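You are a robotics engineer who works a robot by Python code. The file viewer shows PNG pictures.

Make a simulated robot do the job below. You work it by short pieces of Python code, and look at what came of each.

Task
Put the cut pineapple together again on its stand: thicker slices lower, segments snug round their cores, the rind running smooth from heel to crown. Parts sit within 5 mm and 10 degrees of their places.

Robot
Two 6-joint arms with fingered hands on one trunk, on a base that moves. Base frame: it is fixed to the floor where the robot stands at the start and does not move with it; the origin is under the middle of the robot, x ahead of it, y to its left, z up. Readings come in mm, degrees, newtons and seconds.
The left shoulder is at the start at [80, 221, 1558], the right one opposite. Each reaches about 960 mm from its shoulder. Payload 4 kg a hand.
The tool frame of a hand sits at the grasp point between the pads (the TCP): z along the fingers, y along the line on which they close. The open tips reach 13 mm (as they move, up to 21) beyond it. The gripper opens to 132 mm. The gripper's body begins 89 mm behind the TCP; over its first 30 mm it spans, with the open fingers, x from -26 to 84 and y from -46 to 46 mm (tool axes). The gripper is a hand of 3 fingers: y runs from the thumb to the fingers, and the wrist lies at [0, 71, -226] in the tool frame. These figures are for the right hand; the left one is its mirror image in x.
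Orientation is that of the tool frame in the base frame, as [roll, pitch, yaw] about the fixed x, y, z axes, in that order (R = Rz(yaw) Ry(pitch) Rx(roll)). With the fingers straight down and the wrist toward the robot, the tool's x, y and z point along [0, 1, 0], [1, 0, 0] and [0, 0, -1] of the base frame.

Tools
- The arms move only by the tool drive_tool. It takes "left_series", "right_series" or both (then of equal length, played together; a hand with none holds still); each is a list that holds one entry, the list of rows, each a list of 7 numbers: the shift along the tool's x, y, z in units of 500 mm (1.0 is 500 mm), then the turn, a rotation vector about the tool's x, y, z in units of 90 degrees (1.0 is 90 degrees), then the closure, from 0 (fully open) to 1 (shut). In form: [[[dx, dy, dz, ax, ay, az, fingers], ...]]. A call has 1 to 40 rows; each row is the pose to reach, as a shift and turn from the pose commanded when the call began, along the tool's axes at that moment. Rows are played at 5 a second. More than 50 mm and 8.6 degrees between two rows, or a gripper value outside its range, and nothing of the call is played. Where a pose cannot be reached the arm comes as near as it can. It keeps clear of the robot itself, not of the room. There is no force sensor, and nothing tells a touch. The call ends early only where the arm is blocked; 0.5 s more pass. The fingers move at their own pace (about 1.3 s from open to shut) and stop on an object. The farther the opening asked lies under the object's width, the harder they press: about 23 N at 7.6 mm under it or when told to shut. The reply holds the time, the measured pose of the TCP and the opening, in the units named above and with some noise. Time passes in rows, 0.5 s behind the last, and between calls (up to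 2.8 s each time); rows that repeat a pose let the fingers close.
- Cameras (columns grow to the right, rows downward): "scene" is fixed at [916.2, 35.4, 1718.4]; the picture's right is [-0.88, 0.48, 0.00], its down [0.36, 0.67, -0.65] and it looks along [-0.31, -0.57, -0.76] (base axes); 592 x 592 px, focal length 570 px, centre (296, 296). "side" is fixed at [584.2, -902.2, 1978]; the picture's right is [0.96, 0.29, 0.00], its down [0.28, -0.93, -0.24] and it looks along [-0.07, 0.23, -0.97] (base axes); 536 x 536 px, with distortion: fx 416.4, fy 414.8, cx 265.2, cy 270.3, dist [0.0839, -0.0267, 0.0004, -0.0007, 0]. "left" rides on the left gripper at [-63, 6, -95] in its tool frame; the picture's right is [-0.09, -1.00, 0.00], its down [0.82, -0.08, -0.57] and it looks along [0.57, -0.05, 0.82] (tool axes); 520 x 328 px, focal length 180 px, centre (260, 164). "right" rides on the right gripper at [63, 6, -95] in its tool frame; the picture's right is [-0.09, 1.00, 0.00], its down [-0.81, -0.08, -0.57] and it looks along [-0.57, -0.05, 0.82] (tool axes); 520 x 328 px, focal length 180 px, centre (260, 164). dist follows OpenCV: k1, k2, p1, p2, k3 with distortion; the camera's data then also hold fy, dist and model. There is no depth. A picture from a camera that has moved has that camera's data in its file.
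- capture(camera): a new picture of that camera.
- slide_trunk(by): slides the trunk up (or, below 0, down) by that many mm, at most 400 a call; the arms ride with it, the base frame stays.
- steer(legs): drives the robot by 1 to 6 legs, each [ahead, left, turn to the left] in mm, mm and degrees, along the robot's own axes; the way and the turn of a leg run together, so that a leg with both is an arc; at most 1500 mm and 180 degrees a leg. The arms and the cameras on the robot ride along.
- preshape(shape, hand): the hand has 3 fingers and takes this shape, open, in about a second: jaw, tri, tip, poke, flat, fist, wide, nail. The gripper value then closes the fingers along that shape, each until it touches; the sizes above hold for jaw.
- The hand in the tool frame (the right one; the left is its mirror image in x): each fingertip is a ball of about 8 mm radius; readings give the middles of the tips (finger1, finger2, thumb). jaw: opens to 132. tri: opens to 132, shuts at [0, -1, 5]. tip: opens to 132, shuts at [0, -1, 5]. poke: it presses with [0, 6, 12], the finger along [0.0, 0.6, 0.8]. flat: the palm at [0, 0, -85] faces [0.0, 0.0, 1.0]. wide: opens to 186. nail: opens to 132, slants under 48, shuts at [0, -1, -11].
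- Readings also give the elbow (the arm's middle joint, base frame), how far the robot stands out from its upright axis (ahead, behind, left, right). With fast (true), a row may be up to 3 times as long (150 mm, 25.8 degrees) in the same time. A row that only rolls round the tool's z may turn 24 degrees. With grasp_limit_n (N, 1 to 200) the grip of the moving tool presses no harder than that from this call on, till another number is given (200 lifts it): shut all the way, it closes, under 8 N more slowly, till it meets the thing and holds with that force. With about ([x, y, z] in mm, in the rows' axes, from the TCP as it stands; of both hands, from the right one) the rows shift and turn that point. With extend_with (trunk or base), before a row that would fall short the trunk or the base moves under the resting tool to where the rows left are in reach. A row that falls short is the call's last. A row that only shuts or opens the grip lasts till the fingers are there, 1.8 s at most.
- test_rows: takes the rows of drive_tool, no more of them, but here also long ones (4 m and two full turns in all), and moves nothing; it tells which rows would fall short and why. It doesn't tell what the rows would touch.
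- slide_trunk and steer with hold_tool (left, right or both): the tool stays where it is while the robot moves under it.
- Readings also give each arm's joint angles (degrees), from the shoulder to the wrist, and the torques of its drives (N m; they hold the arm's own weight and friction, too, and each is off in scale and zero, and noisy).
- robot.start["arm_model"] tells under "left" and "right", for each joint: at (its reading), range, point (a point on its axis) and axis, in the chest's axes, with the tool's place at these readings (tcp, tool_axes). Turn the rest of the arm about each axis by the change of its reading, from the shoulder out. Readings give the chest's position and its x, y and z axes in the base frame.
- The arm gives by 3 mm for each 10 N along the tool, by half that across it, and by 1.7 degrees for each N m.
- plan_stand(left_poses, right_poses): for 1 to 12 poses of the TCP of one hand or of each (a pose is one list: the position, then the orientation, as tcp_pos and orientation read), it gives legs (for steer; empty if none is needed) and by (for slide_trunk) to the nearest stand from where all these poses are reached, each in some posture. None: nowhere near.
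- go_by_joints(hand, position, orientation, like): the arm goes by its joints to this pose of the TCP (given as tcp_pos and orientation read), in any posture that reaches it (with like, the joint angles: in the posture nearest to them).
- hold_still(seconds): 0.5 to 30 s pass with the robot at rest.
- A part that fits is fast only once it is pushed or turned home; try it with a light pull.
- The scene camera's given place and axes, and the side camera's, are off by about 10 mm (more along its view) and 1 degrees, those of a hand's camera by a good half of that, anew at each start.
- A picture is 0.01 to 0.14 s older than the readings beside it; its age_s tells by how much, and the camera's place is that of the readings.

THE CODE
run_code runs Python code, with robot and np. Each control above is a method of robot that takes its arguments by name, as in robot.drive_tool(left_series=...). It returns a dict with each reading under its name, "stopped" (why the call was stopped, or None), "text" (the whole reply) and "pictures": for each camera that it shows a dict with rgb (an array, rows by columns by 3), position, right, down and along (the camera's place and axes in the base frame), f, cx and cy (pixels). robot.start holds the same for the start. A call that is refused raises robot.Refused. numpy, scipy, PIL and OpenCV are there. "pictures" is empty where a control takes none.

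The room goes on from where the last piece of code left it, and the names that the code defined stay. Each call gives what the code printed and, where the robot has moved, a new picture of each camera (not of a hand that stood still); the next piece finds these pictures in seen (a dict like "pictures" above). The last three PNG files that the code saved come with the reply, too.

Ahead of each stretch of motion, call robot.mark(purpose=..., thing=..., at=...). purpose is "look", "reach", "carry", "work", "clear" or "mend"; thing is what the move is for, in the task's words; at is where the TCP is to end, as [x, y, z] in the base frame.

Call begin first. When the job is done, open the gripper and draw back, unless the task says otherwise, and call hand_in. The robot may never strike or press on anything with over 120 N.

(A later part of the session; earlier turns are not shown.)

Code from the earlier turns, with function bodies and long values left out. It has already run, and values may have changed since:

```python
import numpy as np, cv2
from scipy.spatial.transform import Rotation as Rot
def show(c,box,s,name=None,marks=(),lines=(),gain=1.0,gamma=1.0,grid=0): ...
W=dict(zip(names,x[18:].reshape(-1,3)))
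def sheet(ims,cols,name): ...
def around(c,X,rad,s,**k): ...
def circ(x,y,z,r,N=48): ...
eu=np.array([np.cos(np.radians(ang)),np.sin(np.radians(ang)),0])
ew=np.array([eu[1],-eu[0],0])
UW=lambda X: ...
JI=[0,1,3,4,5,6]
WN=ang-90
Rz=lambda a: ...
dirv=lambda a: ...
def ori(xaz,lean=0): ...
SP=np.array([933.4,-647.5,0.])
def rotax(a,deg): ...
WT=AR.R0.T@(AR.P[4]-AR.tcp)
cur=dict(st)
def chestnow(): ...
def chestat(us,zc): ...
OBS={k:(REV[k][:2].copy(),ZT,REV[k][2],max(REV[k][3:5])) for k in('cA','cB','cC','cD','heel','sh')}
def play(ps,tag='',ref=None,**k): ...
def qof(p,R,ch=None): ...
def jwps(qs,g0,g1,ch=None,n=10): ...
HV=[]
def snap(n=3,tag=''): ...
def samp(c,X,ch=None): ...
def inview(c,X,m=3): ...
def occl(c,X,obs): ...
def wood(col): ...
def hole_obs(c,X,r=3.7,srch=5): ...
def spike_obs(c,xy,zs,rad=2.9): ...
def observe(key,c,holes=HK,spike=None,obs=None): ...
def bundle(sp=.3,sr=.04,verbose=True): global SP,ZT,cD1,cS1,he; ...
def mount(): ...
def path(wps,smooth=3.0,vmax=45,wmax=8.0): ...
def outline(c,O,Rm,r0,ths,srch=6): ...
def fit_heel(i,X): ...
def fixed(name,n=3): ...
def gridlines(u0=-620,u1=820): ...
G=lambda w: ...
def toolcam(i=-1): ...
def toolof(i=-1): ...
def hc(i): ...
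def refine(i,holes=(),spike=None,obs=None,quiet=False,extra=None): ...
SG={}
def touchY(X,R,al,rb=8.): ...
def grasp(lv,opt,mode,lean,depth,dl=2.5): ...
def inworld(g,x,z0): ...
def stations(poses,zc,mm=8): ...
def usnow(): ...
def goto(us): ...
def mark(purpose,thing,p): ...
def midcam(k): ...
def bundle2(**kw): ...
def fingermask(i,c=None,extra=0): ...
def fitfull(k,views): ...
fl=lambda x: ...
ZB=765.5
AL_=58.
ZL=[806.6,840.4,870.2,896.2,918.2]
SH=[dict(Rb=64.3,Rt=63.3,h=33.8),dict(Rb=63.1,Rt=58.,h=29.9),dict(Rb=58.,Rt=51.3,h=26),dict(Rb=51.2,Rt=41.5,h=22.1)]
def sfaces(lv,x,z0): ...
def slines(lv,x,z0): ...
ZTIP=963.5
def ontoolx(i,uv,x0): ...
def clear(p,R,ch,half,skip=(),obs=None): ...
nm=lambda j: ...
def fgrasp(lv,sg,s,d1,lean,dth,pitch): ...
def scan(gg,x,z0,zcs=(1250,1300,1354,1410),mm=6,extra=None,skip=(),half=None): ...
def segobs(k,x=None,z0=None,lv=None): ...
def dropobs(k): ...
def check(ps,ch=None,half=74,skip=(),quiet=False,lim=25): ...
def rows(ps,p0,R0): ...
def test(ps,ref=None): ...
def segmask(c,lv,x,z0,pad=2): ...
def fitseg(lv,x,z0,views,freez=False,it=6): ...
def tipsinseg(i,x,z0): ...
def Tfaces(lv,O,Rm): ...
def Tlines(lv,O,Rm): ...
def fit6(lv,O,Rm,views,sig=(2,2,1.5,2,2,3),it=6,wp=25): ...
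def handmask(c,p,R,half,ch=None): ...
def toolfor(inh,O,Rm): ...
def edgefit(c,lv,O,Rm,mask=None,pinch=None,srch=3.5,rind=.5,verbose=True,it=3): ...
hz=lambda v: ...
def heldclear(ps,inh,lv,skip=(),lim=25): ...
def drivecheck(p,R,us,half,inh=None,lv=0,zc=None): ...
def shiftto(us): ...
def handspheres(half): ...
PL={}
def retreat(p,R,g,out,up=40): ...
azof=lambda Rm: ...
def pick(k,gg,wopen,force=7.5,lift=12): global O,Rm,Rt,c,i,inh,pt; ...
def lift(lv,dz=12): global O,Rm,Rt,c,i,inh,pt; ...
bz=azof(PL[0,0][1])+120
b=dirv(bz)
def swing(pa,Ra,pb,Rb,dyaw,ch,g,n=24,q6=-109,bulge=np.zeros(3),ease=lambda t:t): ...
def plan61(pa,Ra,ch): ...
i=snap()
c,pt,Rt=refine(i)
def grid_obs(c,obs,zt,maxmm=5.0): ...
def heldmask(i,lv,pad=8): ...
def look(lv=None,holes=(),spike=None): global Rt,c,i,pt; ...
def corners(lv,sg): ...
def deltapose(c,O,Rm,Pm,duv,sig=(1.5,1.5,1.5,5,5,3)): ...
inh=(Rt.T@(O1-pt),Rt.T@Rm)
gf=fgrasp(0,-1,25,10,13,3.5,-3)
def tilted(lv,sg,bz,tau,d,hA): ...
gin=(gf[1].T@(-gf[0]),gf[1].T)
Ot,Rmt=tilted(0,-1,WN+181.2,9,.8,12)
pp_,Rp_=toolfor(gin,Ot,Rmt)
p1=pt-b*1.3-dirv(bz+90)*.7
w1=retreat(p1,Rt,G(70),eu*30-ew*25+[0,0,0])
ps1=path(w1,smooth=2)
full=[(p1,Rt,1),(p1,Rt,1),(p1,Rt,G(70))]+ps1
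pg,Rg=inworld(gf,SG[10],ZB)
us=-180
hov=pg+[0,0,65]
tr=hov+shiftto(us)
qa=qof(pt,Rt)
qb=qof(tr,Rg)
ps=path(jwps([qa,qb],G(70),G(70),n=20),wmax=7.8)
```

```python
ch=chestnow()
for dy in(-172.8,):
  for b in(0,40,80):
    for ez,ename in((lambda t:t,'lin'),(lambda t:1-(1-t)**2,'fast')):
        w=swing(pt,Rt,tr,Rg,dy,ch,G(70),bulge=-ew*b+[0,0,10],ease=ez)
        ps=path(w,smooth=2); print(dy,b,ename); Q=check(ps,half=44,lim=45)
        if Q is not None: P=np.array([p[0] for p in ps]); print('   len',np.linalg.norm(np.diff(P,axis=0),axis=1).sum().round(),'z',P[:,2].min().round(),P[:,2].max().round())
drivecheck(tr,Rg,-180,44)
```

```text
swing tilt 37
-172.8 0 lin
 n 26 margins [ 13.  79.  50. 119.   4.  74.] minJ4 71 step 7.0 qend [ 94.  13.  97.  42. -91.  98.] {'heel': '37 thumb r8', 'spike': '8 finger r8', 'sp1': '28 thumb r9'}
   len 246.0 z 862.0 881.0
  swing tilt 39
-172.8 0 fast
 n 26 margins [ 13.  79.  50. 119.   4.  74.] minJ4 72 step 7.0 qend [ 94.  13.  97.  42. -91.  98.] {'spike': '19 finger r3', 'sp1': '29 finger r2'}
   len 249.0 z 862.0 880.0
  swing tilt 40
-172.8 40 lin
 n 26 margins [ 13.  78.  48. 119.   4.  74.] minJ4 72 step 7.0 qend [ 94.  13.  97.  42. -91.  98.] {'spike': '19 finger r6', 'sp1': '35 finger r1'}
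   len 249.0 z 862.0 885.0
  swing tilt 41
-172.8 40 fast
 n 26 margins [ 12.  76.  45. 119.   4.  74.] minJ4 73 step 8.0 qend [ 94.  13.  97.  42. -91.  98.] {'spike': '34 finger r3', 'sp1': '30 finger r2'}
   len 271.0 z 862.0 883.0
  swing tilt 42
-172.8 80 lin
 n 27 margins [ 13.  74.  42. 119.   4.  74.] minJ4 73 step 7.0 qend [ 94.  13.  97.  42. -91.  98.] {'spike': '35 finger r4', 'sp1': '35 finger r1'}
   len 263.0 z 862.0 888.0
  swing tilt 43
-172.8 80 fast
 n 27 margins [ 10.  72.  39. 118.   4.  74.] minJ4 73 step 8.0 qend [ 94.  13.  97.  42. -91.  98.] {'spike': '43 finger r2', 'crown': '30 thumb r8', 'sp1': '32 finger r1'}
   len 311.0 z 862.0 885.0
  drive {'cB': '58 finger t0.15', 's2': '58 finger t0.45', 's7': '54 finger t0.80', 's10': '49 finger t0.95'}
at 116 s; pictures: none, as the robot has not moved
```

```python
w=swing(pt,Rt,tr,Rg,-172.8,ch,G(70),bulge=-ew*40+[0,0,10],ease=lambda t:1-(1-t)**2)
ps=path(w,smooth=2)
if test(ps,ref=(pt,Rt)):
    mark('reach','pineapple segment (lowest slice, third)',pg)
    play(ps,'swing',ref=(pt,Rt))
    if abs(cur['right_joint angles'][JI[5]]-98)<15:
        goto(-180)
        look()
        O,Rm=edgefit(c,0,np.r_[SG[10][:2],ZB],Rz(SG[10][2]),mask=fingermask(i)); print(SG[10])
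        show(c,(0,0,520,328),2,lines=Tlines(0,O,Rm),marks=list(pt+HV[i]['tips']@Rt.T)).save('a.png')
```

```text
swing tilt 41
 test: every row is in reach | max step 28.3 mm 8.9 deg
swing t 122.2 stop None tcp [ 857.7 -515.8  862.2] ori [-177.1, -13.0, -100.7] w 70.7 tips [[11.2, 42.6, 4.9], [-12.5, 44.6, 5.3], [0.4, -45.5, 4.1]] q [ 94.9  12.8  97.1  41.8 -92.   98.1] base [753.4, 224.3, -0.9] chest [756.1, 221.6, 1355.0]
steer t 127.3 stop None tcp [ 118.1 -999.5  860.8] ori [-177.0, -13.1, -100.0] w 70.7 tips [[11.2, 42.6, 4.9], [-12.5, 44.6, 5.3], [0.4, -45.5, 4.1]] q [ 95.   12.8  97.1  41.8 -92.   98. ] base [6.5, -260.6, -0.2] chest [8.1, -262.7, 1354.7]
refine 41 60 [] 0 tool [ 117.56 -999.87  862.13] -reading [-0.54 -0.37  1.33] -camdata [0.97 0.42 0.11] rot [-0.08 -0.01 -0.01] rms 1.71
 edgefit O [  150.8 -1024.4   765.5] az 148.4 squeeze 0.0% n [46, 14, 37] rms [0.2, 0.31, 0.78]
[  150.2 -1025.3   148. ]
at 127 s; pictures: scene, right, left, side, a.png
```

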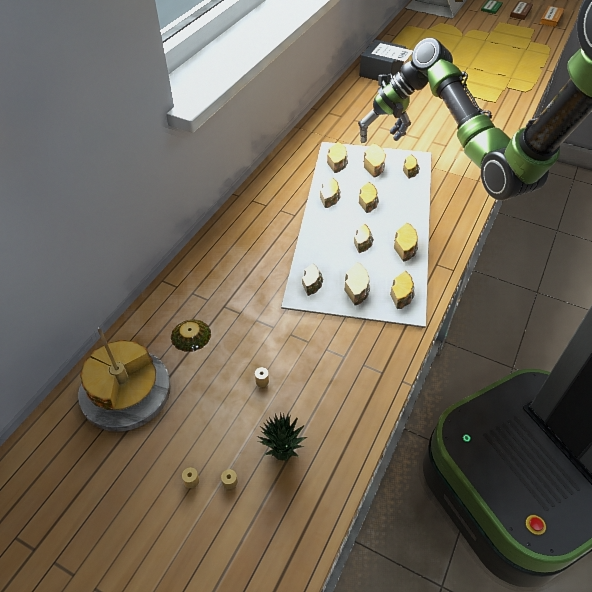

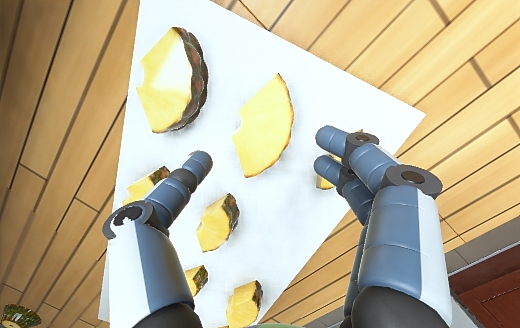

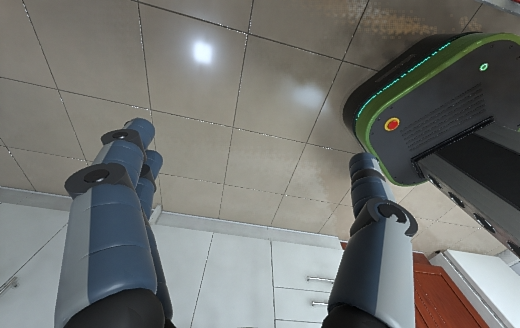

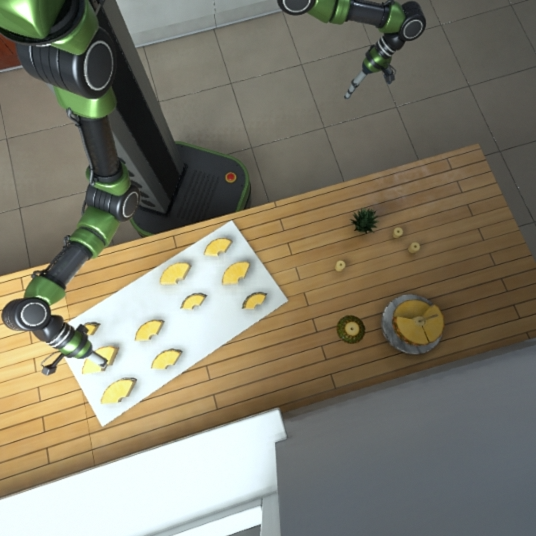

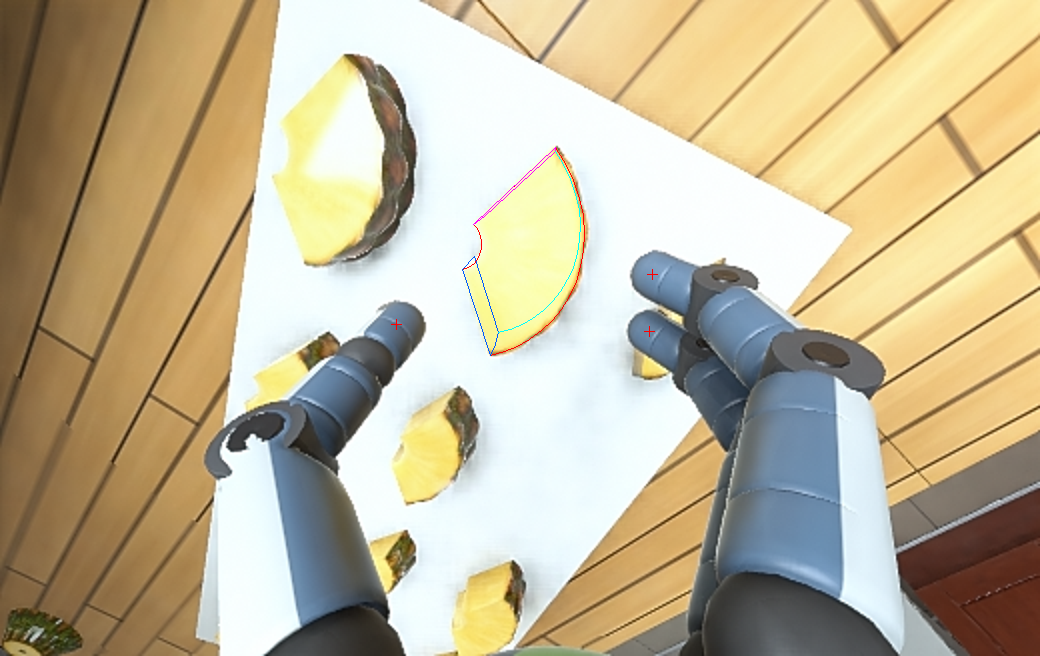

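```python
SG[10]=np.array([O[0],O[1],azof(Rm)])
im1=pick(10,gf,70)
pf,Rf=toolfor(inh,*tilted(0,-1,WN+181.1,9,.8,12)); mark('carry','pineapple segment (lowest slice, third)',pf)
im2=lift(0)
sheet([im1,im2],2).save('a.png') if 0 else None
im1.save('a.png'); im2.save('b.png')
```

```text
n 7 margins [ 13.  76.  50. 122.  24.  74.] minJ4 90 step 2.0 qend [ 93.  10.  90.  42. -83.  93.] {'table': '20 finger r6', 's9': '21 finger r6'}
grip t 130.4 stop None tcp [ 123.5 -992.6  798.8] ori [-177.1, -13.0, -100.0] w 52.1 tips [[11.5, 37.3, 4.4], [-12.5, 27.8, 4.8], [0.3, -35.8, 4.5]] q [ 94.2  10.1  89.9  41.8 -84.2  92. ] base [6.5, -260.6, -0.2] chest [10.0, -260.9, 1355.3]
refine 42 9 [] 0 tool [ 123.39 -992.68  798.44] -reading [-0.11 -0.08 -0.36] -camdata [ 0.42 -0.43 -0.34] rot [ 0.04 -0.03 -0.02] rms 0.23
 off [-1.  -0.1  0.1]
 edgefit O [  151.2 -1025.4   765.5] az 149.0 squeeze -1.7% n [46, 14, 37] rms [0.19, 0.39, 0.74]
 was [  150.8 -1024.4   148.4] tips [(71.7, 9.2, 29.4), (71.6, -11.1, 24.1), (26.6, -75.2, 30.4)]
lift t 131.6 stop None tcp [ 124.7 -991.2  810.3] ori [-177.1, -13.0, -100.0] w 48.2 tips [[12.5, 34.8, 4.5], [-12.4, 27.5, 5.0], [0.8, -32.8, 3.2]] q [ 94.2  10.3  91.7  41.7 -85.6  93.3] base [6.5, -260.7, -0.2] chest [10.1, -261.2, 1355.3]
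refine 43 17 [] 0 tool [ 124.37 -992.23  810.67] -reading [-0.33 -1.03  0.37] -camdata [1.01 0.26 0.85] rot [-0.01 -0.06 -0.02] rms 0.66
 edgefit O [  150.9 -1024.1   777.8] az 146.5 squeeze 3.7% n [46, 14, 37] rms [0.35, 0.55, 0.77]
 in hand moved [-0.5  1.5 -0.2] turn 2.5
at 132 s; pictures: scene, right, side, a.png, b.png
```

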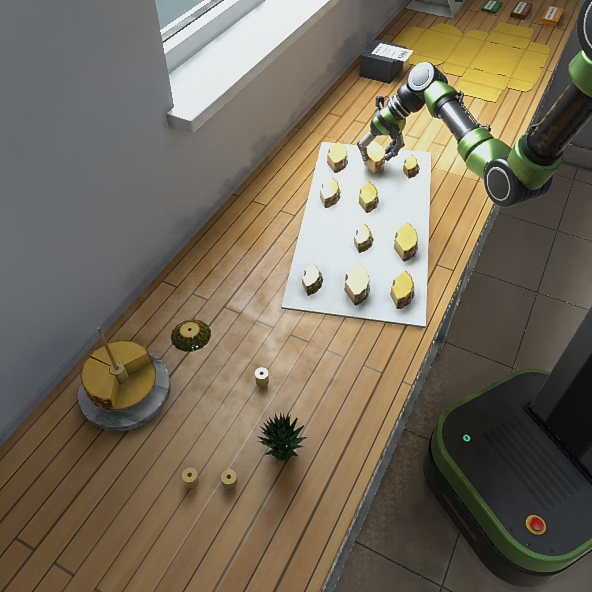

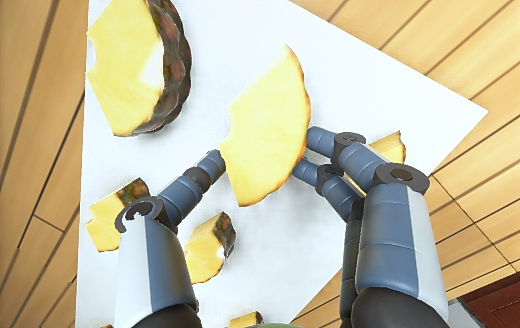

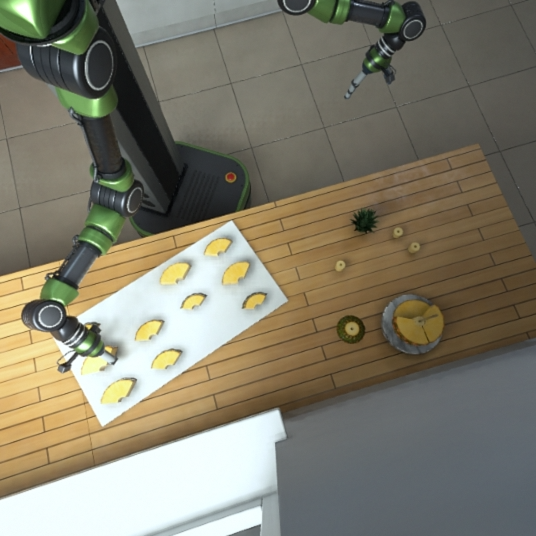

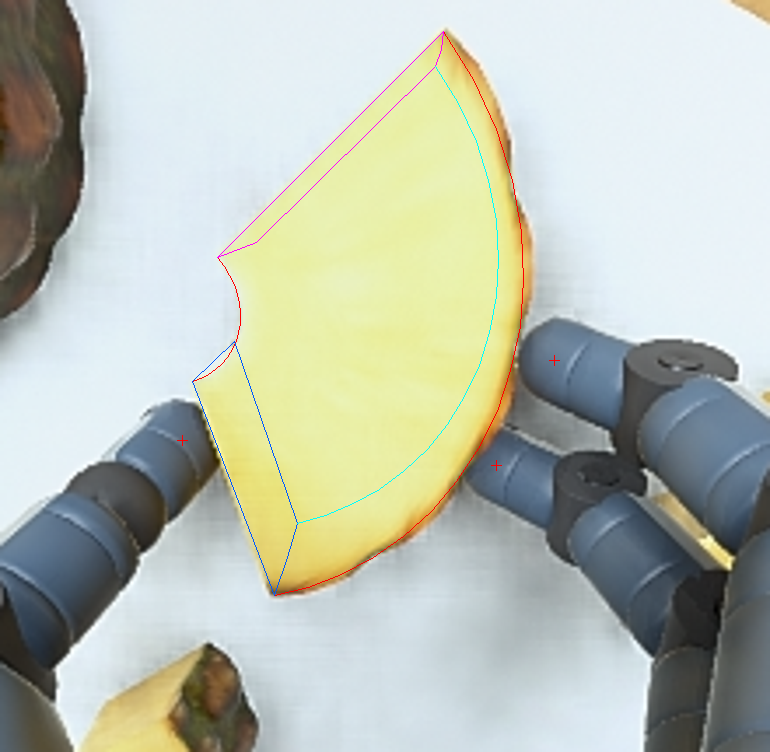

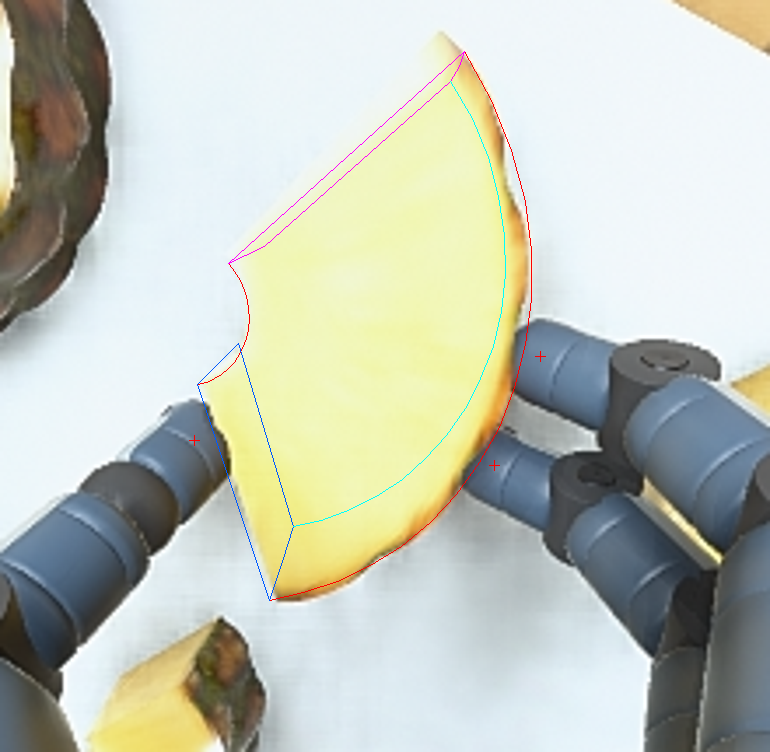

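```python
c42,p42,R42=HV[42]['ref']; inh=(R42.T@(np.array([151.0,-1025.0,ZB])-p42),R42.T@Rz(148.8))
show(c,(160,35,380,250),3.5,lines=Tlines(0,pt+Rt@inh[0],Rt@inh[1]),marks=list(pt+HV[i]['tips']@Rt.T)).save('a.png')
print(PL)
bz=WN+181.1
pf,Rf=toolfor(inh,*tilted(0,-1,bz,9,.8,12)); print(pf,Rot.from_matrix(Rf).as_euler('xyz',degrees=True))
print('tips z',(pf+HV[i]['tips']@Rf.T)[:,2], 'need >',ZL[1]+8)
for us in(300,360,420,460,500,560):
    ch=chestat(us,1355); print(us,end=''); check([(pf+dirv(bz)*35+[0,0,25],Rf),(pf,Rf)],ch,half=33,skip=('heel','core'),lim=40)
```

```text
{(0, 0): (array([ 931.1, -645.7,  806.6]), array([[-0.4,  0.9,  0. ],
       [-0.9, -0.4,  0. ],
       [ 0. ,  0. ,  1. ]])), (0, 1): (array([ 930.8, -645.4,  806.6]), array([[ 1. , -0.1,  0. ],
       [ 0.1,  1. ,  0. ],
       [ 0. ,  0. ,  1. ]]))}
[ 914.  -602.5  846.9] [-168.1  -11.2 -125.9]
tips z [837.9 834.1 850.6] need > 848.4
300 n 2 margins [ 66.  73.  44. 159.  57.   0.] minJ4 93 step 10.0 qend [ 41.  12.  93.  -4. -53. 171.] {'spike': '15 thumb r1', 'sp0': '31 thumb r1', 'sp1': '1 thumb r1'}
360 n 2 margins [ 59.  71.  41. 161.  57.   9.] minJ4 96 step 10.0 qend [ 48.  10.  96.   3. -53. 162.] {'spike': '15 thumb r1', 'sp0': '31 thumb r1', 'sp1': '1 thumb r1'}
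420 n 2 margins [ 51.  71.  40. 153.  55.  19.] minJ4 97 step 10.0 qend [ 56.   9.  97.  11. -54. 152.] {'spike': '15 thumb r1', 'sp0': '31 thumb r1', 'sp1': '1 thumb r1'}
460 n 2 margins [ 45.  71.  41. 148.  54.  25.] minJ4 96 step 10.0 qend [ 61.   9.  96.  16. -55. 146.] {'spike': '15 thumb r1', 'sp0': '31 thumb r1', 'sp1': '1 thumb r1'}
500 n 2 margins [ 40.  72.  42. 143.  53.  30.] minJ4 95 step 10.0 qend [ 66.  10.  95.  21. -57. 140.] {'spike': '15 thumb r1', 'sp0': '31 thumb r1', 'sp1': '1 thumb r1'}
560 n 2 margins [ 32.  74.  45. 137.  50.  38.] minJ4 93 step 10.0 qend [ 74.  12.  93.  27. -59. 132.] {'spike': '15 thumb r1', 'sp0': '31 thumb r1', 'sp1': '1 thumb r1'}
at 132 s; pictures: a.png
```

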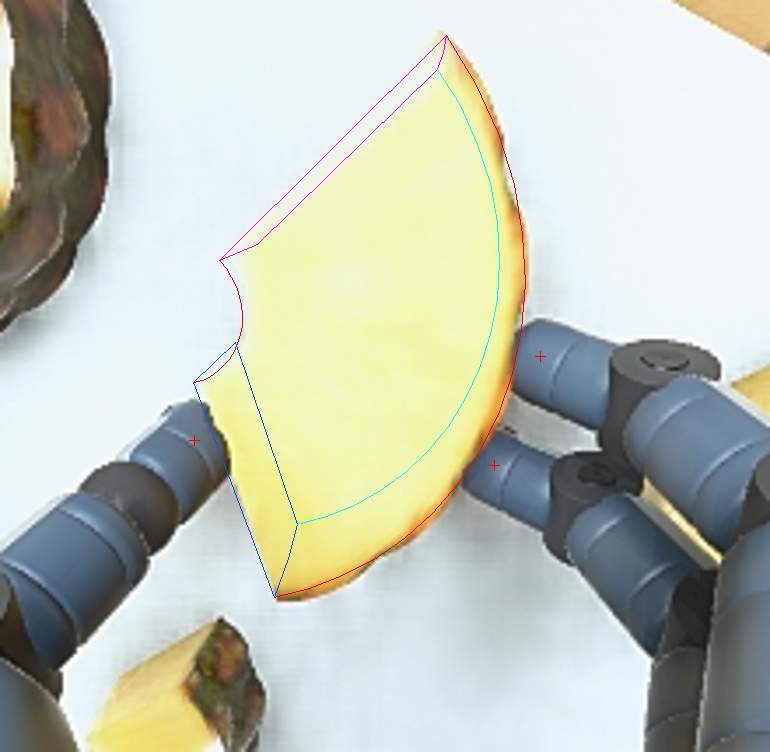

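```python
us=440
pre=pf+dirv(bz)*55+[0,0,18]; tr=pre+shiftto(us); print(tr,pt)
ps=path([(pt,Rt,1),(pt+[0,0,35],Rt,1,20),(tr,Rf,1,30)],smooth=3); check(ps,half=33); heldclear(ps,inh,0,lim=40); drivecheck(tr,Rf,us,33,inh,0)
# core options in the left half
def corepose(cen_top,xaz,lean):
    R=ori(xaz,lean); ld=dirv(xaz); return np.array(cen_top)+1.8*ld*(lean/24)-1.5*R[:,1]-[0,0,5.9],R
for us_ in(380,440):
  for xaz in(-150,-135,-120,-105,-90):
    p1,R1=corepose(W['cB'],xaz,24); p2,_=corepose([*SP[:2],ZL[1]+29.7],xaz,24); p3=p2+[0,0,ZTIP+6-ZL[1]]
    print(us_,xaz,end=''); check([(p1,R1),(p3,R1),(p2,R1)],chestat(us_,1355),half=25,skip=('cB','core'),lim=30)
```

```text
[ 351.4 -908.7  864.9] [ 124.4 -992.2  810.7]
 n 13 margins [ 13.  67.  38. 123.  28.  22.] minJ4 92 step 7.0 qend [ 59.   2. 109.  13. -59. 150.] {}
  held {'table': '16 r0', 's7': '32 r4', 's8': '32 r6', 's11': '31 r4'}
  drive {'heel': '53 thumb t0.95', 'spike': '51 thumb t0.95', 'core': '56 thumb t0.95', 's8': '58 finger t0.00', 'sp0': '43 thumb t0.90', 'sp1': '49 thumb t1.00'}
  held {'heel': '28 r20', 'sh': '49 r16', 's8': '35 r0', 'sp0': '37 r18', 'sp1': '50 r20'}
380 -150 n 3 margins [ 19.  63.  46. 127.  35.  -4.] minJ4 78 step 326.0 qend [  62.   24.   78.   22.  -63. -176.] {'table': '7 finger r0', 'spike': '15 finger r2', 'sp0': '11 thumb r2', 'sp1': '12 thumb r2'}
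380 -135 n 3 margins [ 19.  68.  51. 122.  31.  -5.] minJ4 71 step 32.0 qend [ 63.  29.  71.  32. -68. 167.] {'table': '7 finger r0', 'spike': '15 finger r2', 'sp0': '10 finger r2', 'sp1': '11 thumb r2'}
380 -120 n 3 margins [ 20.  72.  57. 119.  25.   9.] minJ4 62 step 32.0 qend [ 64.  35.  62.  40. -74. 151.] {'table': '7 finger r0', 'spike': '15 finger r2', 'sp0': '7 finger r2', 'sp1': '11 thumb r2'}
380 -105 n 3 margins [ 21.  77.  48. 118.  17.  22.] minJ4 50 step 33.0 qend [ 64.  41.  50.  44. -80. 137.] {'table': '7 finger r0', 'spike': '15 finger r2', 'sp0': '7 finger r2', 'sp1': '11 thumb r2'}
380 -90 n 3 margins [ 24.  74.  32. 118.   8.  35.] minJ4 34 step 35.0 qend [ 63.  50.  34.  46. -85. 121.] {'table': '7 finger r0', 'wall': '29 cam r1', 'spike': '15 finger r2', 'sp0': '7 finger r2', 'sp1': '11 thumb r2'}
440 -150 n 3 margins [ 11.  69.  52. 124.  34.  -5.] minJ4 76 step 352.0 qend [ 68.  26.  76.  26. -64. 177.] {'table': '7 finger r0', 'spike': '15 finger r2', 'sp0': '11 thumb r2', 'sp1': '12 thumb r2'}
440 -135 n 3 margins [ 12.  73.  58. 120.  29.   0.] minJ4 68 step 32.0 qend [ 69.  31.  68.  36. -70. 161.] {'table': '7 finger r0', 'spike': '15 finger r2', 'sp0': '10 finger r2', 'sp1': '11 thumb r2'}
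440 -120 n 3 margins [ 13.  78.  56. 119.  22.  14.] minJ4 58 step 30.0 qend [ 70.  37.  58.  42. -76. 146.] {'table': '7 finger r0', 'spike': '15 finger r2', 'sp0': '7 finger r2', 'sp1': '11 thumb r2'}
440 -105 n 3 margins [ 15.  78.  43. 119.  13.  27.] minJ4 45 step 30.0 qend [ 69.  44.  45.  45. -82. 131.] {'table': '7 finger r0', 'spike': '15 finger r2', 'sp0': '7 finger r2', 'sp1': '11 thumb r2'}
440 -90 n 3 margins [ 18.  69.  22. 117.   6.  40.] minJ4 24 step 32.0 qend [ 68.  55.  24.  46. -85. 114.] {'table': '7 finger r0', 'wall': '29 cam r1', 'spike': '15 finger r2', 'sp0': '7 finger r2', 'sp1': '11 thumb r2'}
at 132 s; pictures: none, as the robot has not moved
```

```python
us=430; tr=pre+shiftto(us)
ps=path([(pt,Rt,1),(pt+[0,0,35],Rt,1,20),(tr,Rf,1,30)],smooth=3)
if test(ps,ref=(pt,Rt)):
    play(ps,'carry',ref=(pt,Rt)); goto(us)
    look(lv=0,spike=np.arange(850,955,6.))
    O,Rm=pt+Rt@inh[0],Rt@inh[1]
    L=Tlines(0,O,Rm)+Tlines(0,*PL[0,0])+Tlines(0,*PL[0,1])
    show(c,(100,0,420,300),3,lines=L,marks=list(pt+HV[i]['tips']@Rt.T)).save('a.png')
```

```text
test: every row is in reach | max step 27.7 mm 2.8 deg
carry t 134.7 stop None tcp [ 360.  -903.3  865.1] ori [-168.0, -11.1, -126.1] w 48.1 tips [[12.5, 34.8, 4.5], [-12.4, 27.5, 5.0], [0.8, -32.8, 3.2]] q [ 57.5   1.  110.   12.2 -59.3 151.8] base [6.5, -260.6, -0.2] chest [9.7, -261.0, 1355.8]
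steer t 138.7 stop None tcp [ 885.8 -556.2  865. ] ori [-168.0, -11.2, -125.6] w 48.1 tips [[12.5, 34.8, 4.5], [-12.4, 27.5, 5.0], [0.8, -32.8, 3.2]] q [ 57.4   1.1 109.9  12.2 -59.3 151.8] base [526.4, 79.9, 0.4] chest [529.6, 81.6, 1354.4]
refine 44 59 [] 12 tool [ 884.65 -557.37  865.65] -reading [-1.15 -1.17  0.65] -camdata [-0.16 -1.07  0.62] rot [-0.02 -0.06  0.01] rms 0.48
at 139 s; pictures: scene, right, left, side, a.png
```

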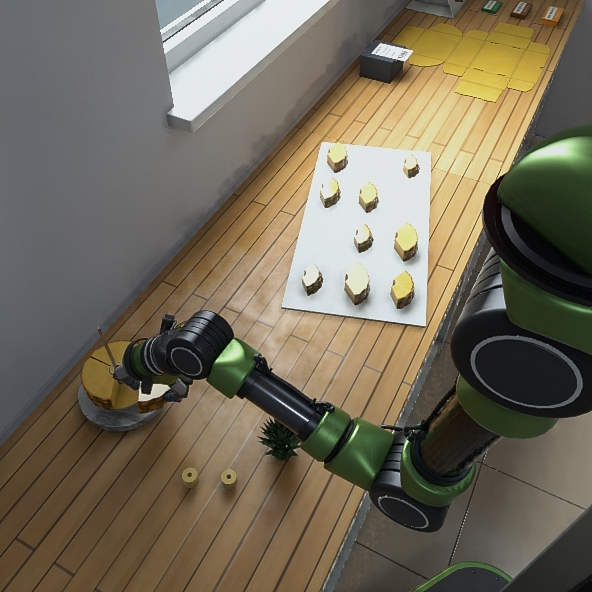

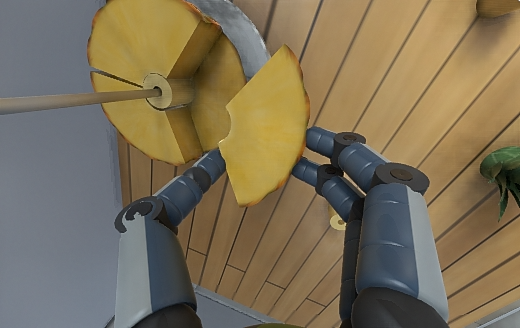

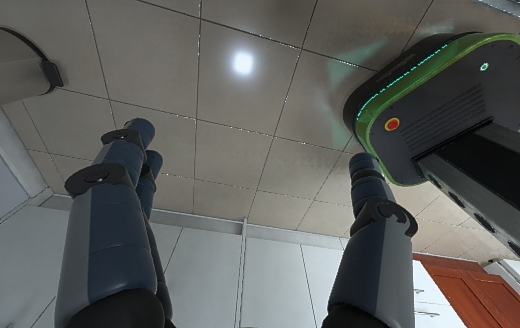

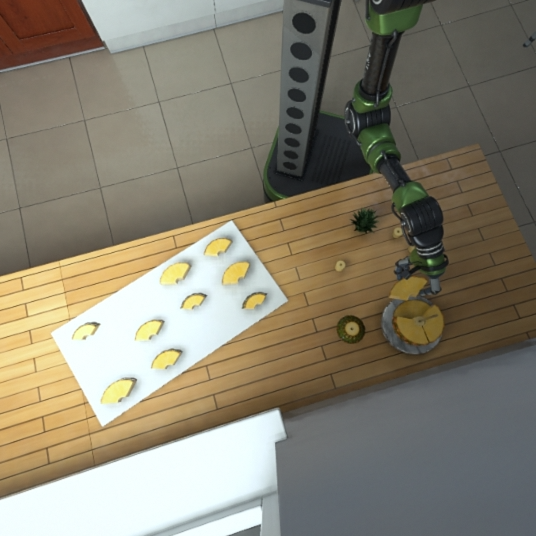

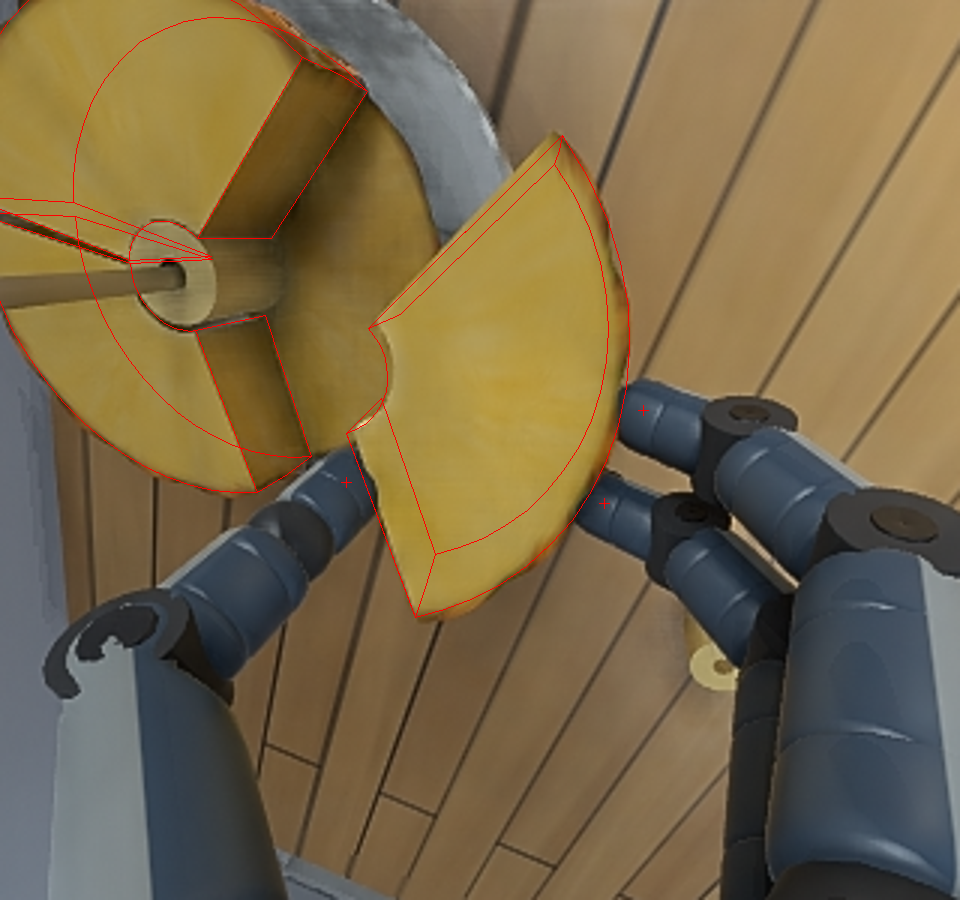

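```python
pf,Rf=toolfor(inh,*tilted(0,-1,bz,9,1.0,12))
b_=dirv(bz)
ps=path([(pt,Rt,1),(pf+b_*20+[0,0,5],Rf,1,14),(pf+b_*6+[0,0,1],Rf,1,6),(pf,Rf,1,3)],smooth=2.5); check(ps,half=33,skip=('heel','core'))
play(ps,'slide in',ref=(pt,Rt)); look(lv=0,spike=np.arange(850,955,6.)); print('off',pt-pf)
O,Rm=pt+Rt@inh[0],Rt@inh[1]
L=Tlines(0,O,Rm)+Tlines(0,*PL[0,0])+Tlines(0,*PL[0,1])
print('tips',pt+HV[i]['tips']@Rt.T, 'O',O)
show(c,(100,0,420,300),3,lines=L,marks=list(pt+HV[i]['tips']@Rt.T)).save('a.png'); show(c,(100,0,420,300),3).save('b.png')
```

```text
n 10 margins [ 50.  68.  38. 152.  56.  20.] minJ4 97 step 3.0 qend [ 57.   9.  97.  12. -55. 152.] {'spike': '15 thumb r9', 'sp1': '1 thumb r9'}
slide in t 141.0 stop None tcp [ 913.  -602.1  846.1] ori [-167.9, -11.2, -125.7] w 47.7 tips [[12.5, 34.8, 4.5], [-12.4, 27.5, 5.0], [0.8, -32.8, 3.2]] q [ 57.4   8.5  97.9  12.8 -54.8 150.6] base [526.4, 79.9, 0.4] chest [529.1, 81.2, 1354.4]
refine 45 52 [] 15 tool [ 913.3 -602.8  847.1] -reading [ 0.3 -0.7  1. ] -camdata [-0.29 -1.81  0.47] rot [-0.02  0.02  0.03] rms 3.42
off [-0.6 -0.5  0.2]
tips [[ 877.9 -595.3  838.1]
 [ 898.2 -579.5  834.3]
 [ 939.9 -621.9  850.9]] O [ 930.1 -645.4  818.9]
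at 141 s; pictures: scene, right, side, a.png, b.png
```

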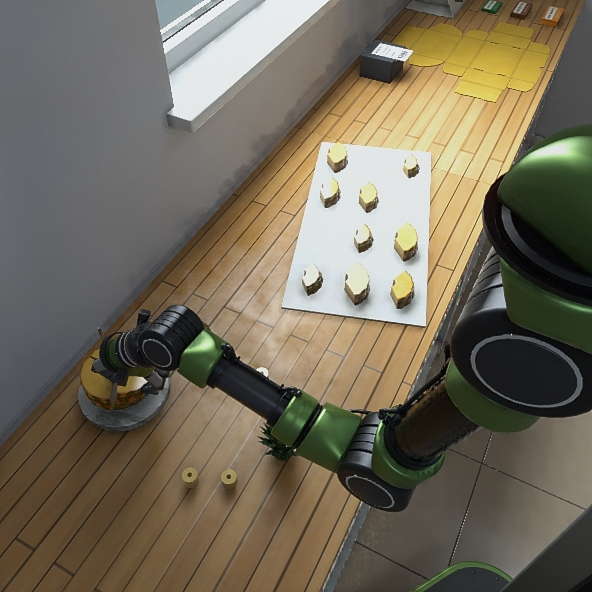

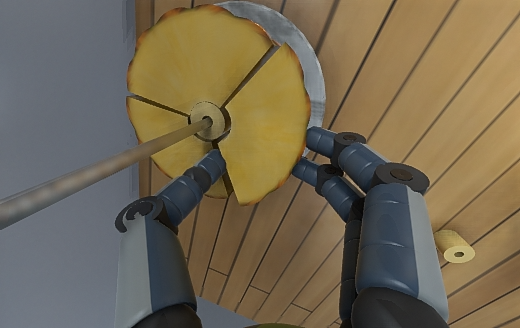

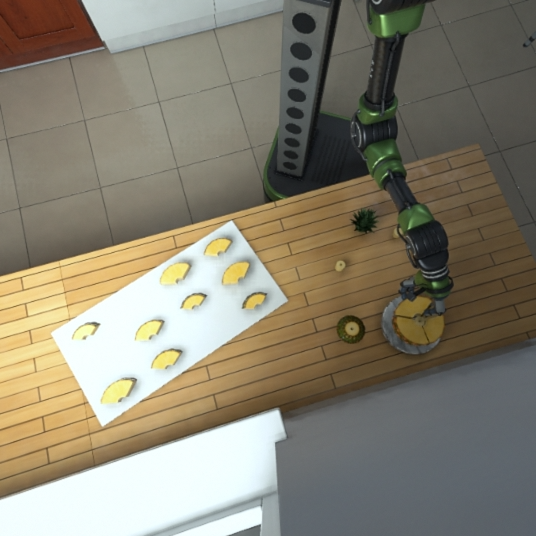

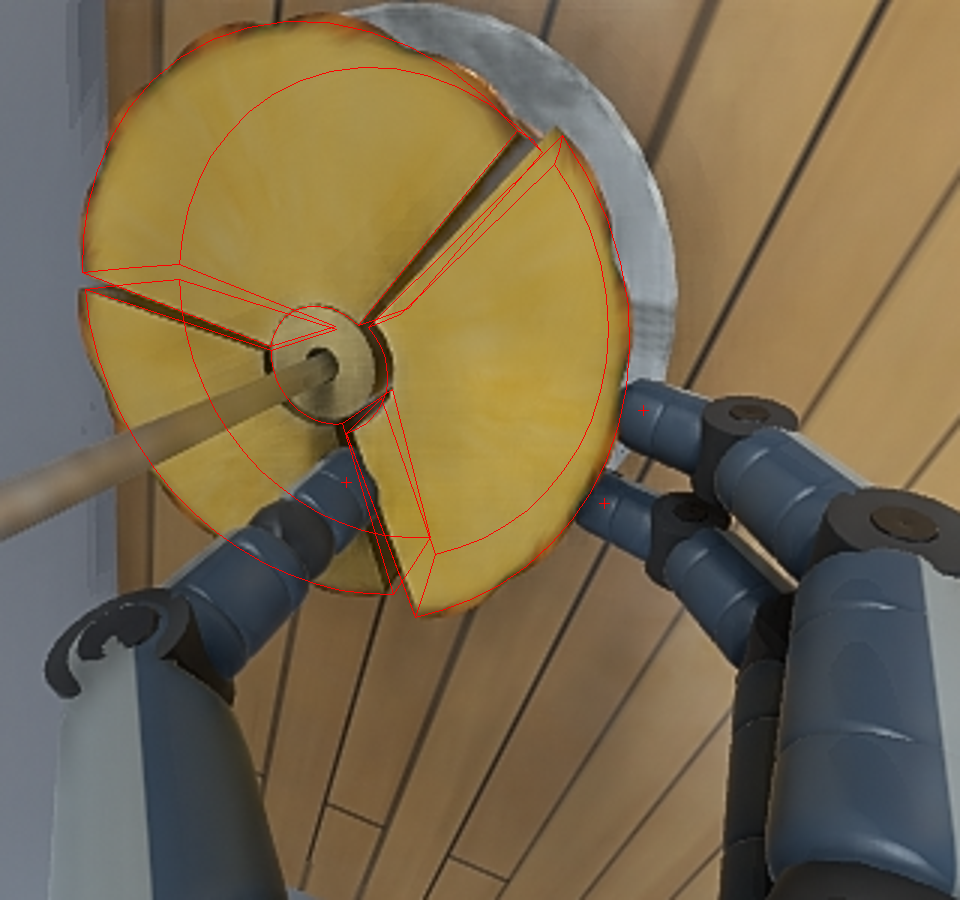

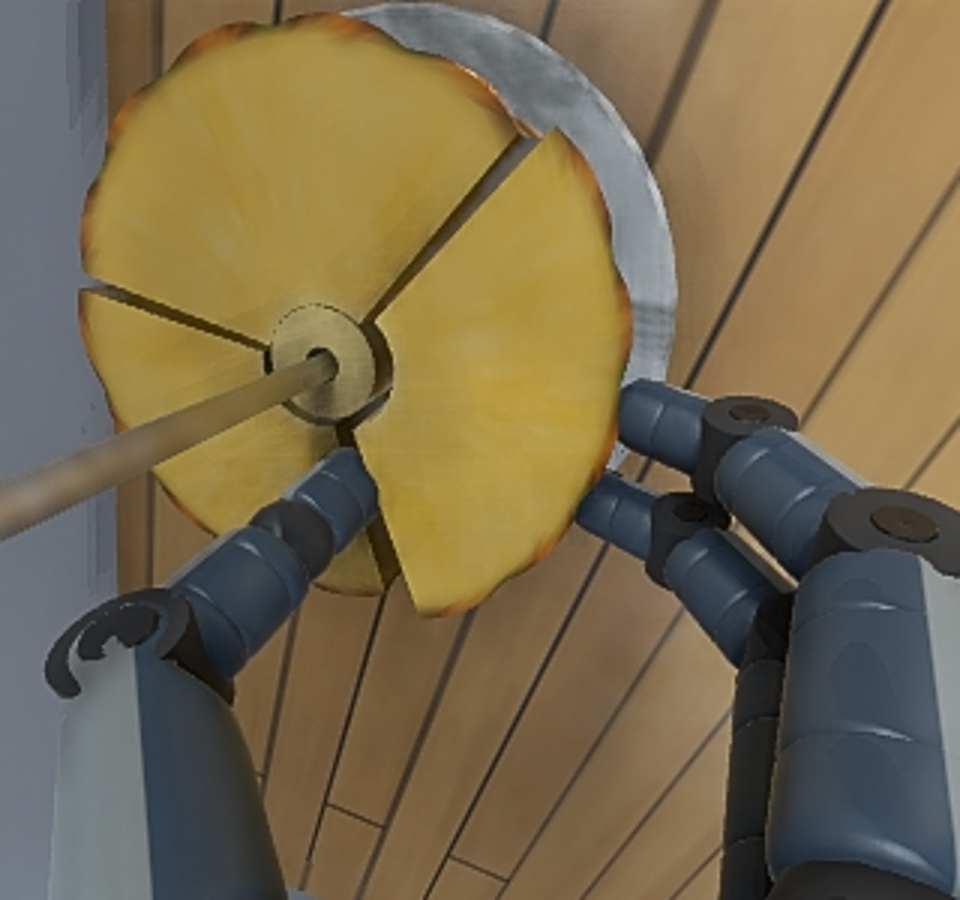

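```python
p1=pf+[0.4,0,-1.6]
play([(p1,Rf,1),(p1,Rf,1)],'down',ref=(pt,Rt)) if 0 else None
ps=[(p1,Rf,1),(p1,Rf,1),(p1,Rf,G(64)),(p1,Rf,G(64))]
play(ps,'set',ref=(pt,Rt)); look(spike=np.arange(850,955,6.))
O,Rm=edgefit(c,0,SP+[0,0,ZL[0]],Rz(bz),mask=fingermask(i)); print(O-SP,azof(Rm)-WN)
L=Tlines(0,O,Rm)+Tlines(0,*PL[0,0])+Tlines(0,*PL[0,1])
show(c,(100,0,420,300),3,lines=L,marks=list(pt+HV[i]['tips']@Rt.T)).save('a.png'); show(c,(100,0,420,300),3).save('b.png')
```

```text
set t 143.0 stop None tcp [ 915.5 -601.   843.9] ori [-168.0, -11.1, -126.2] w 65.4 tips [[12.3, 41.4, 5.2], [-12.5, 41.4, 4.9], [-0.7, -41.9, 4.1]] q [ 57.1   8.5  97.5  12.  -54.3 151.5] base [526.4, 79.9, 0.4] chest [529.1, 81.2, 1354.4]
refine 46 54 [] 14 tool [ 914.68 -602.31  844.6 ] -reading [-0.82 -1.31  0.7 ] -camdata [ 0.42 -1.71  0.32] rot [ 0.02 -0.02 -0.05] rms 3.00
 edgefit O [ 929.8 -647.4  806.6] az 123.5 squeeze 0.0% n [46, 14, 36] rms [0.81, 0.84, 1.53]
[ -1.9  -1.3 806.6] 179.78595115814568
at 143 s; pictures: scene, right, side, a.png, b.png
```

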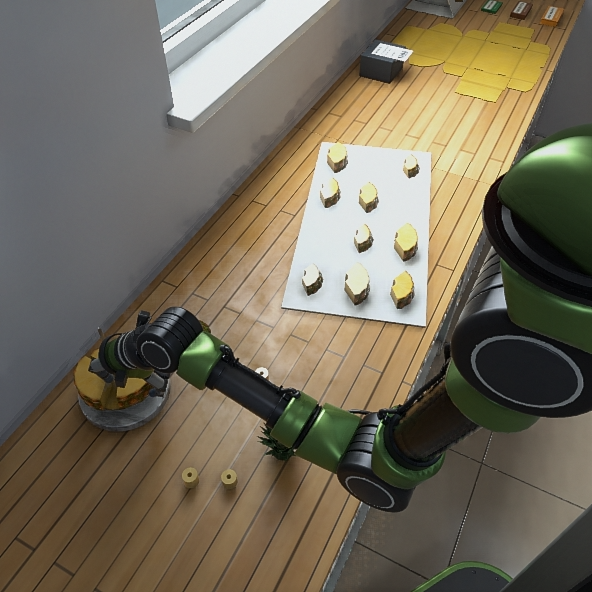

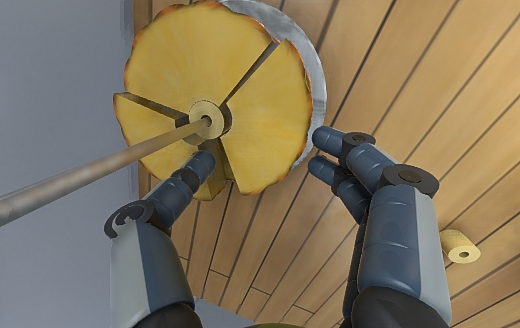

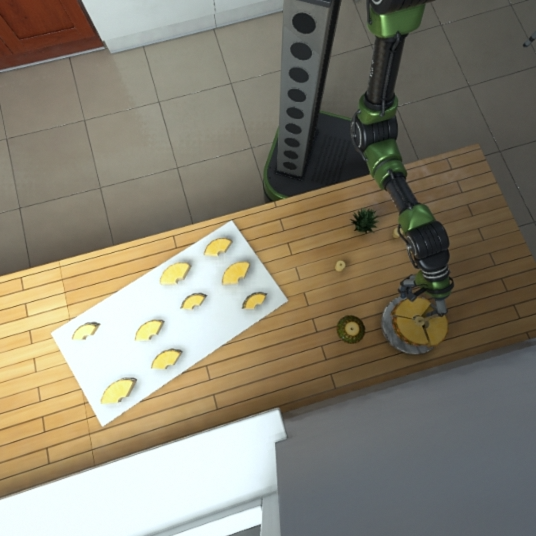

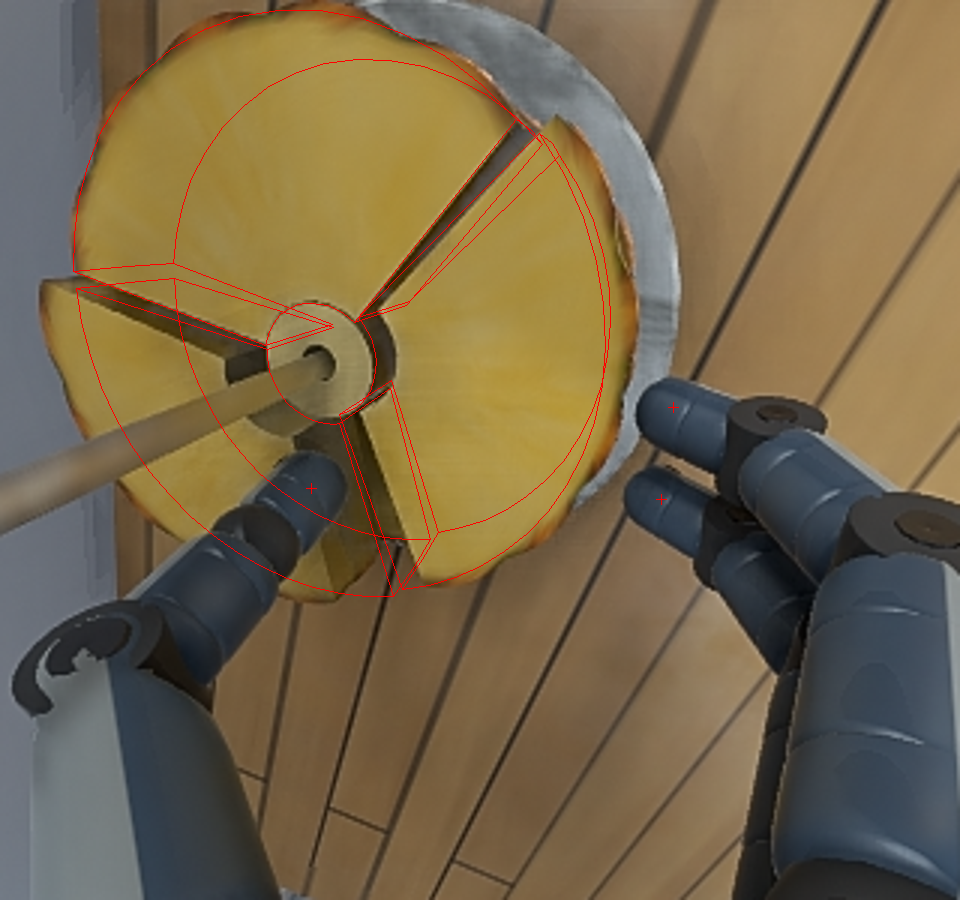

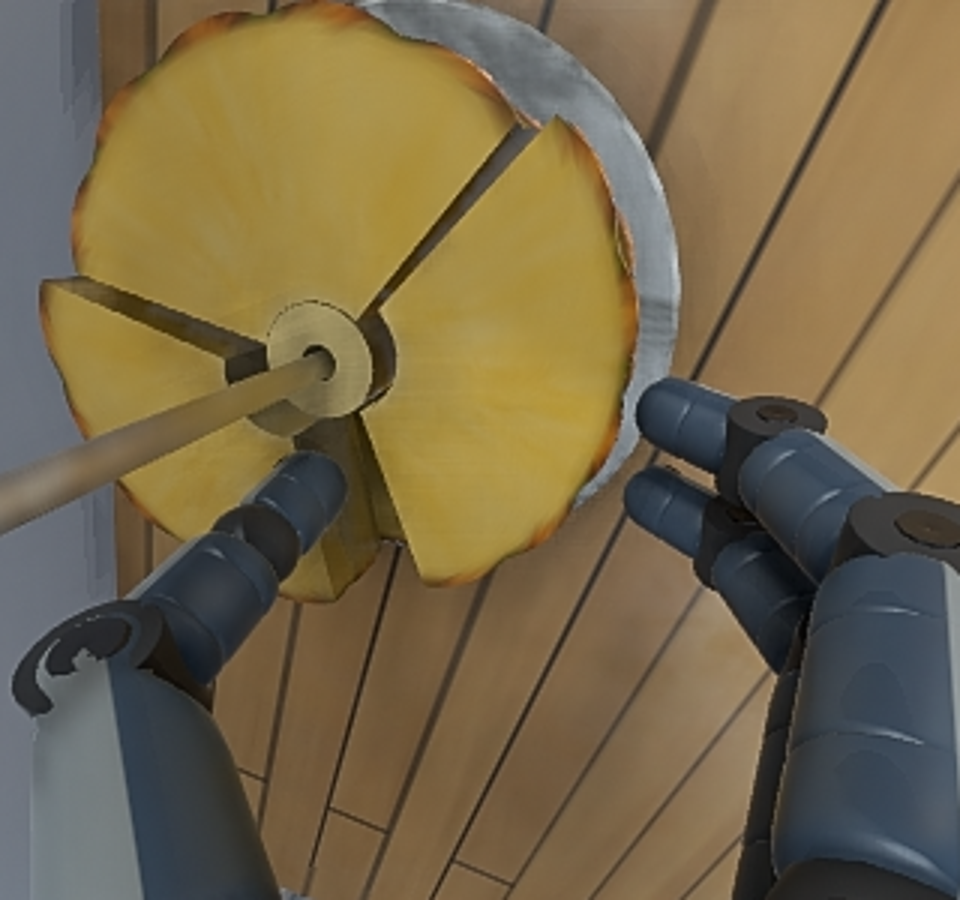

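```python
# corners picked in the 3x crop
def px(u,v): return np.array([100+(u+.5)/3-.5,(v+.5)/3-.5])
zt=ZL[1]
for nme,pts_ in dict(front=[(557,117),(379,310),(361,413),(419,580)],bl=[(42,282),(226,357),(294,437),(332,599)],br=[(76,274),(266,345),(360,316),(516,124)]).items():
    X=c.onz(np.array([px(*p) for p in pts_]),zt)[:,:2]-SP[:2]; print(nme,[(round(np.hypot(*x),1),round(np.degrees(np.arctan2(x[1],x[0]))-WN,1)) for x in X],'chord',np.linalg.norm(X[0]-X[3]).round(1),np.linalg.norm(X[1]-X[2]).round(1))
cs=fixed('side'); cc=fixed('scene')
print(pt+HV[i]['tips']@Rt.T, cur['right_fingertips'])
around(cs,SP+[0,0,830],45,10).save('a.png') ; around(cc,SP+[0,0,820],60,8).save('b.png')
```

```text
front [(np.float64(69.0), np.float64(-121.2)), (np.float64(20.4), np.float64(-123.5)), (np.float64(13.8), np.float64(149.8)), (np.float64(59.0), np.float64(128.3))] chord 105.3 23.9
bl [(np.float64(72.1), np.float64(3.4)), (np.float64(23.7), np.float64(13.9)), (np.float64(19.6), np.float64(79.8)), (np.float64(65.5), np.float64(102.8))] chord 105.0 23.8
br [(np.float64(62.4), np.float64(-0.7)), (np.float64(13.3), np.float64(-2.8)), (np.float64(16.2), np.float64(-117.1)), (np.float64(63.2), np.float64(-117.4))] chord 106.9 24.8
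[[ 874.2 -591.   833.6]
 [ 888.5 -571.2  829. ]
 [ 949.4 -625.7  849.1]] [[12.3, 41.4, 5.2], [-12.5, 41.4, 4.9], [-0.7, -41.9, 4.1]]
at 143 s; pictures: a.png, b.png
```

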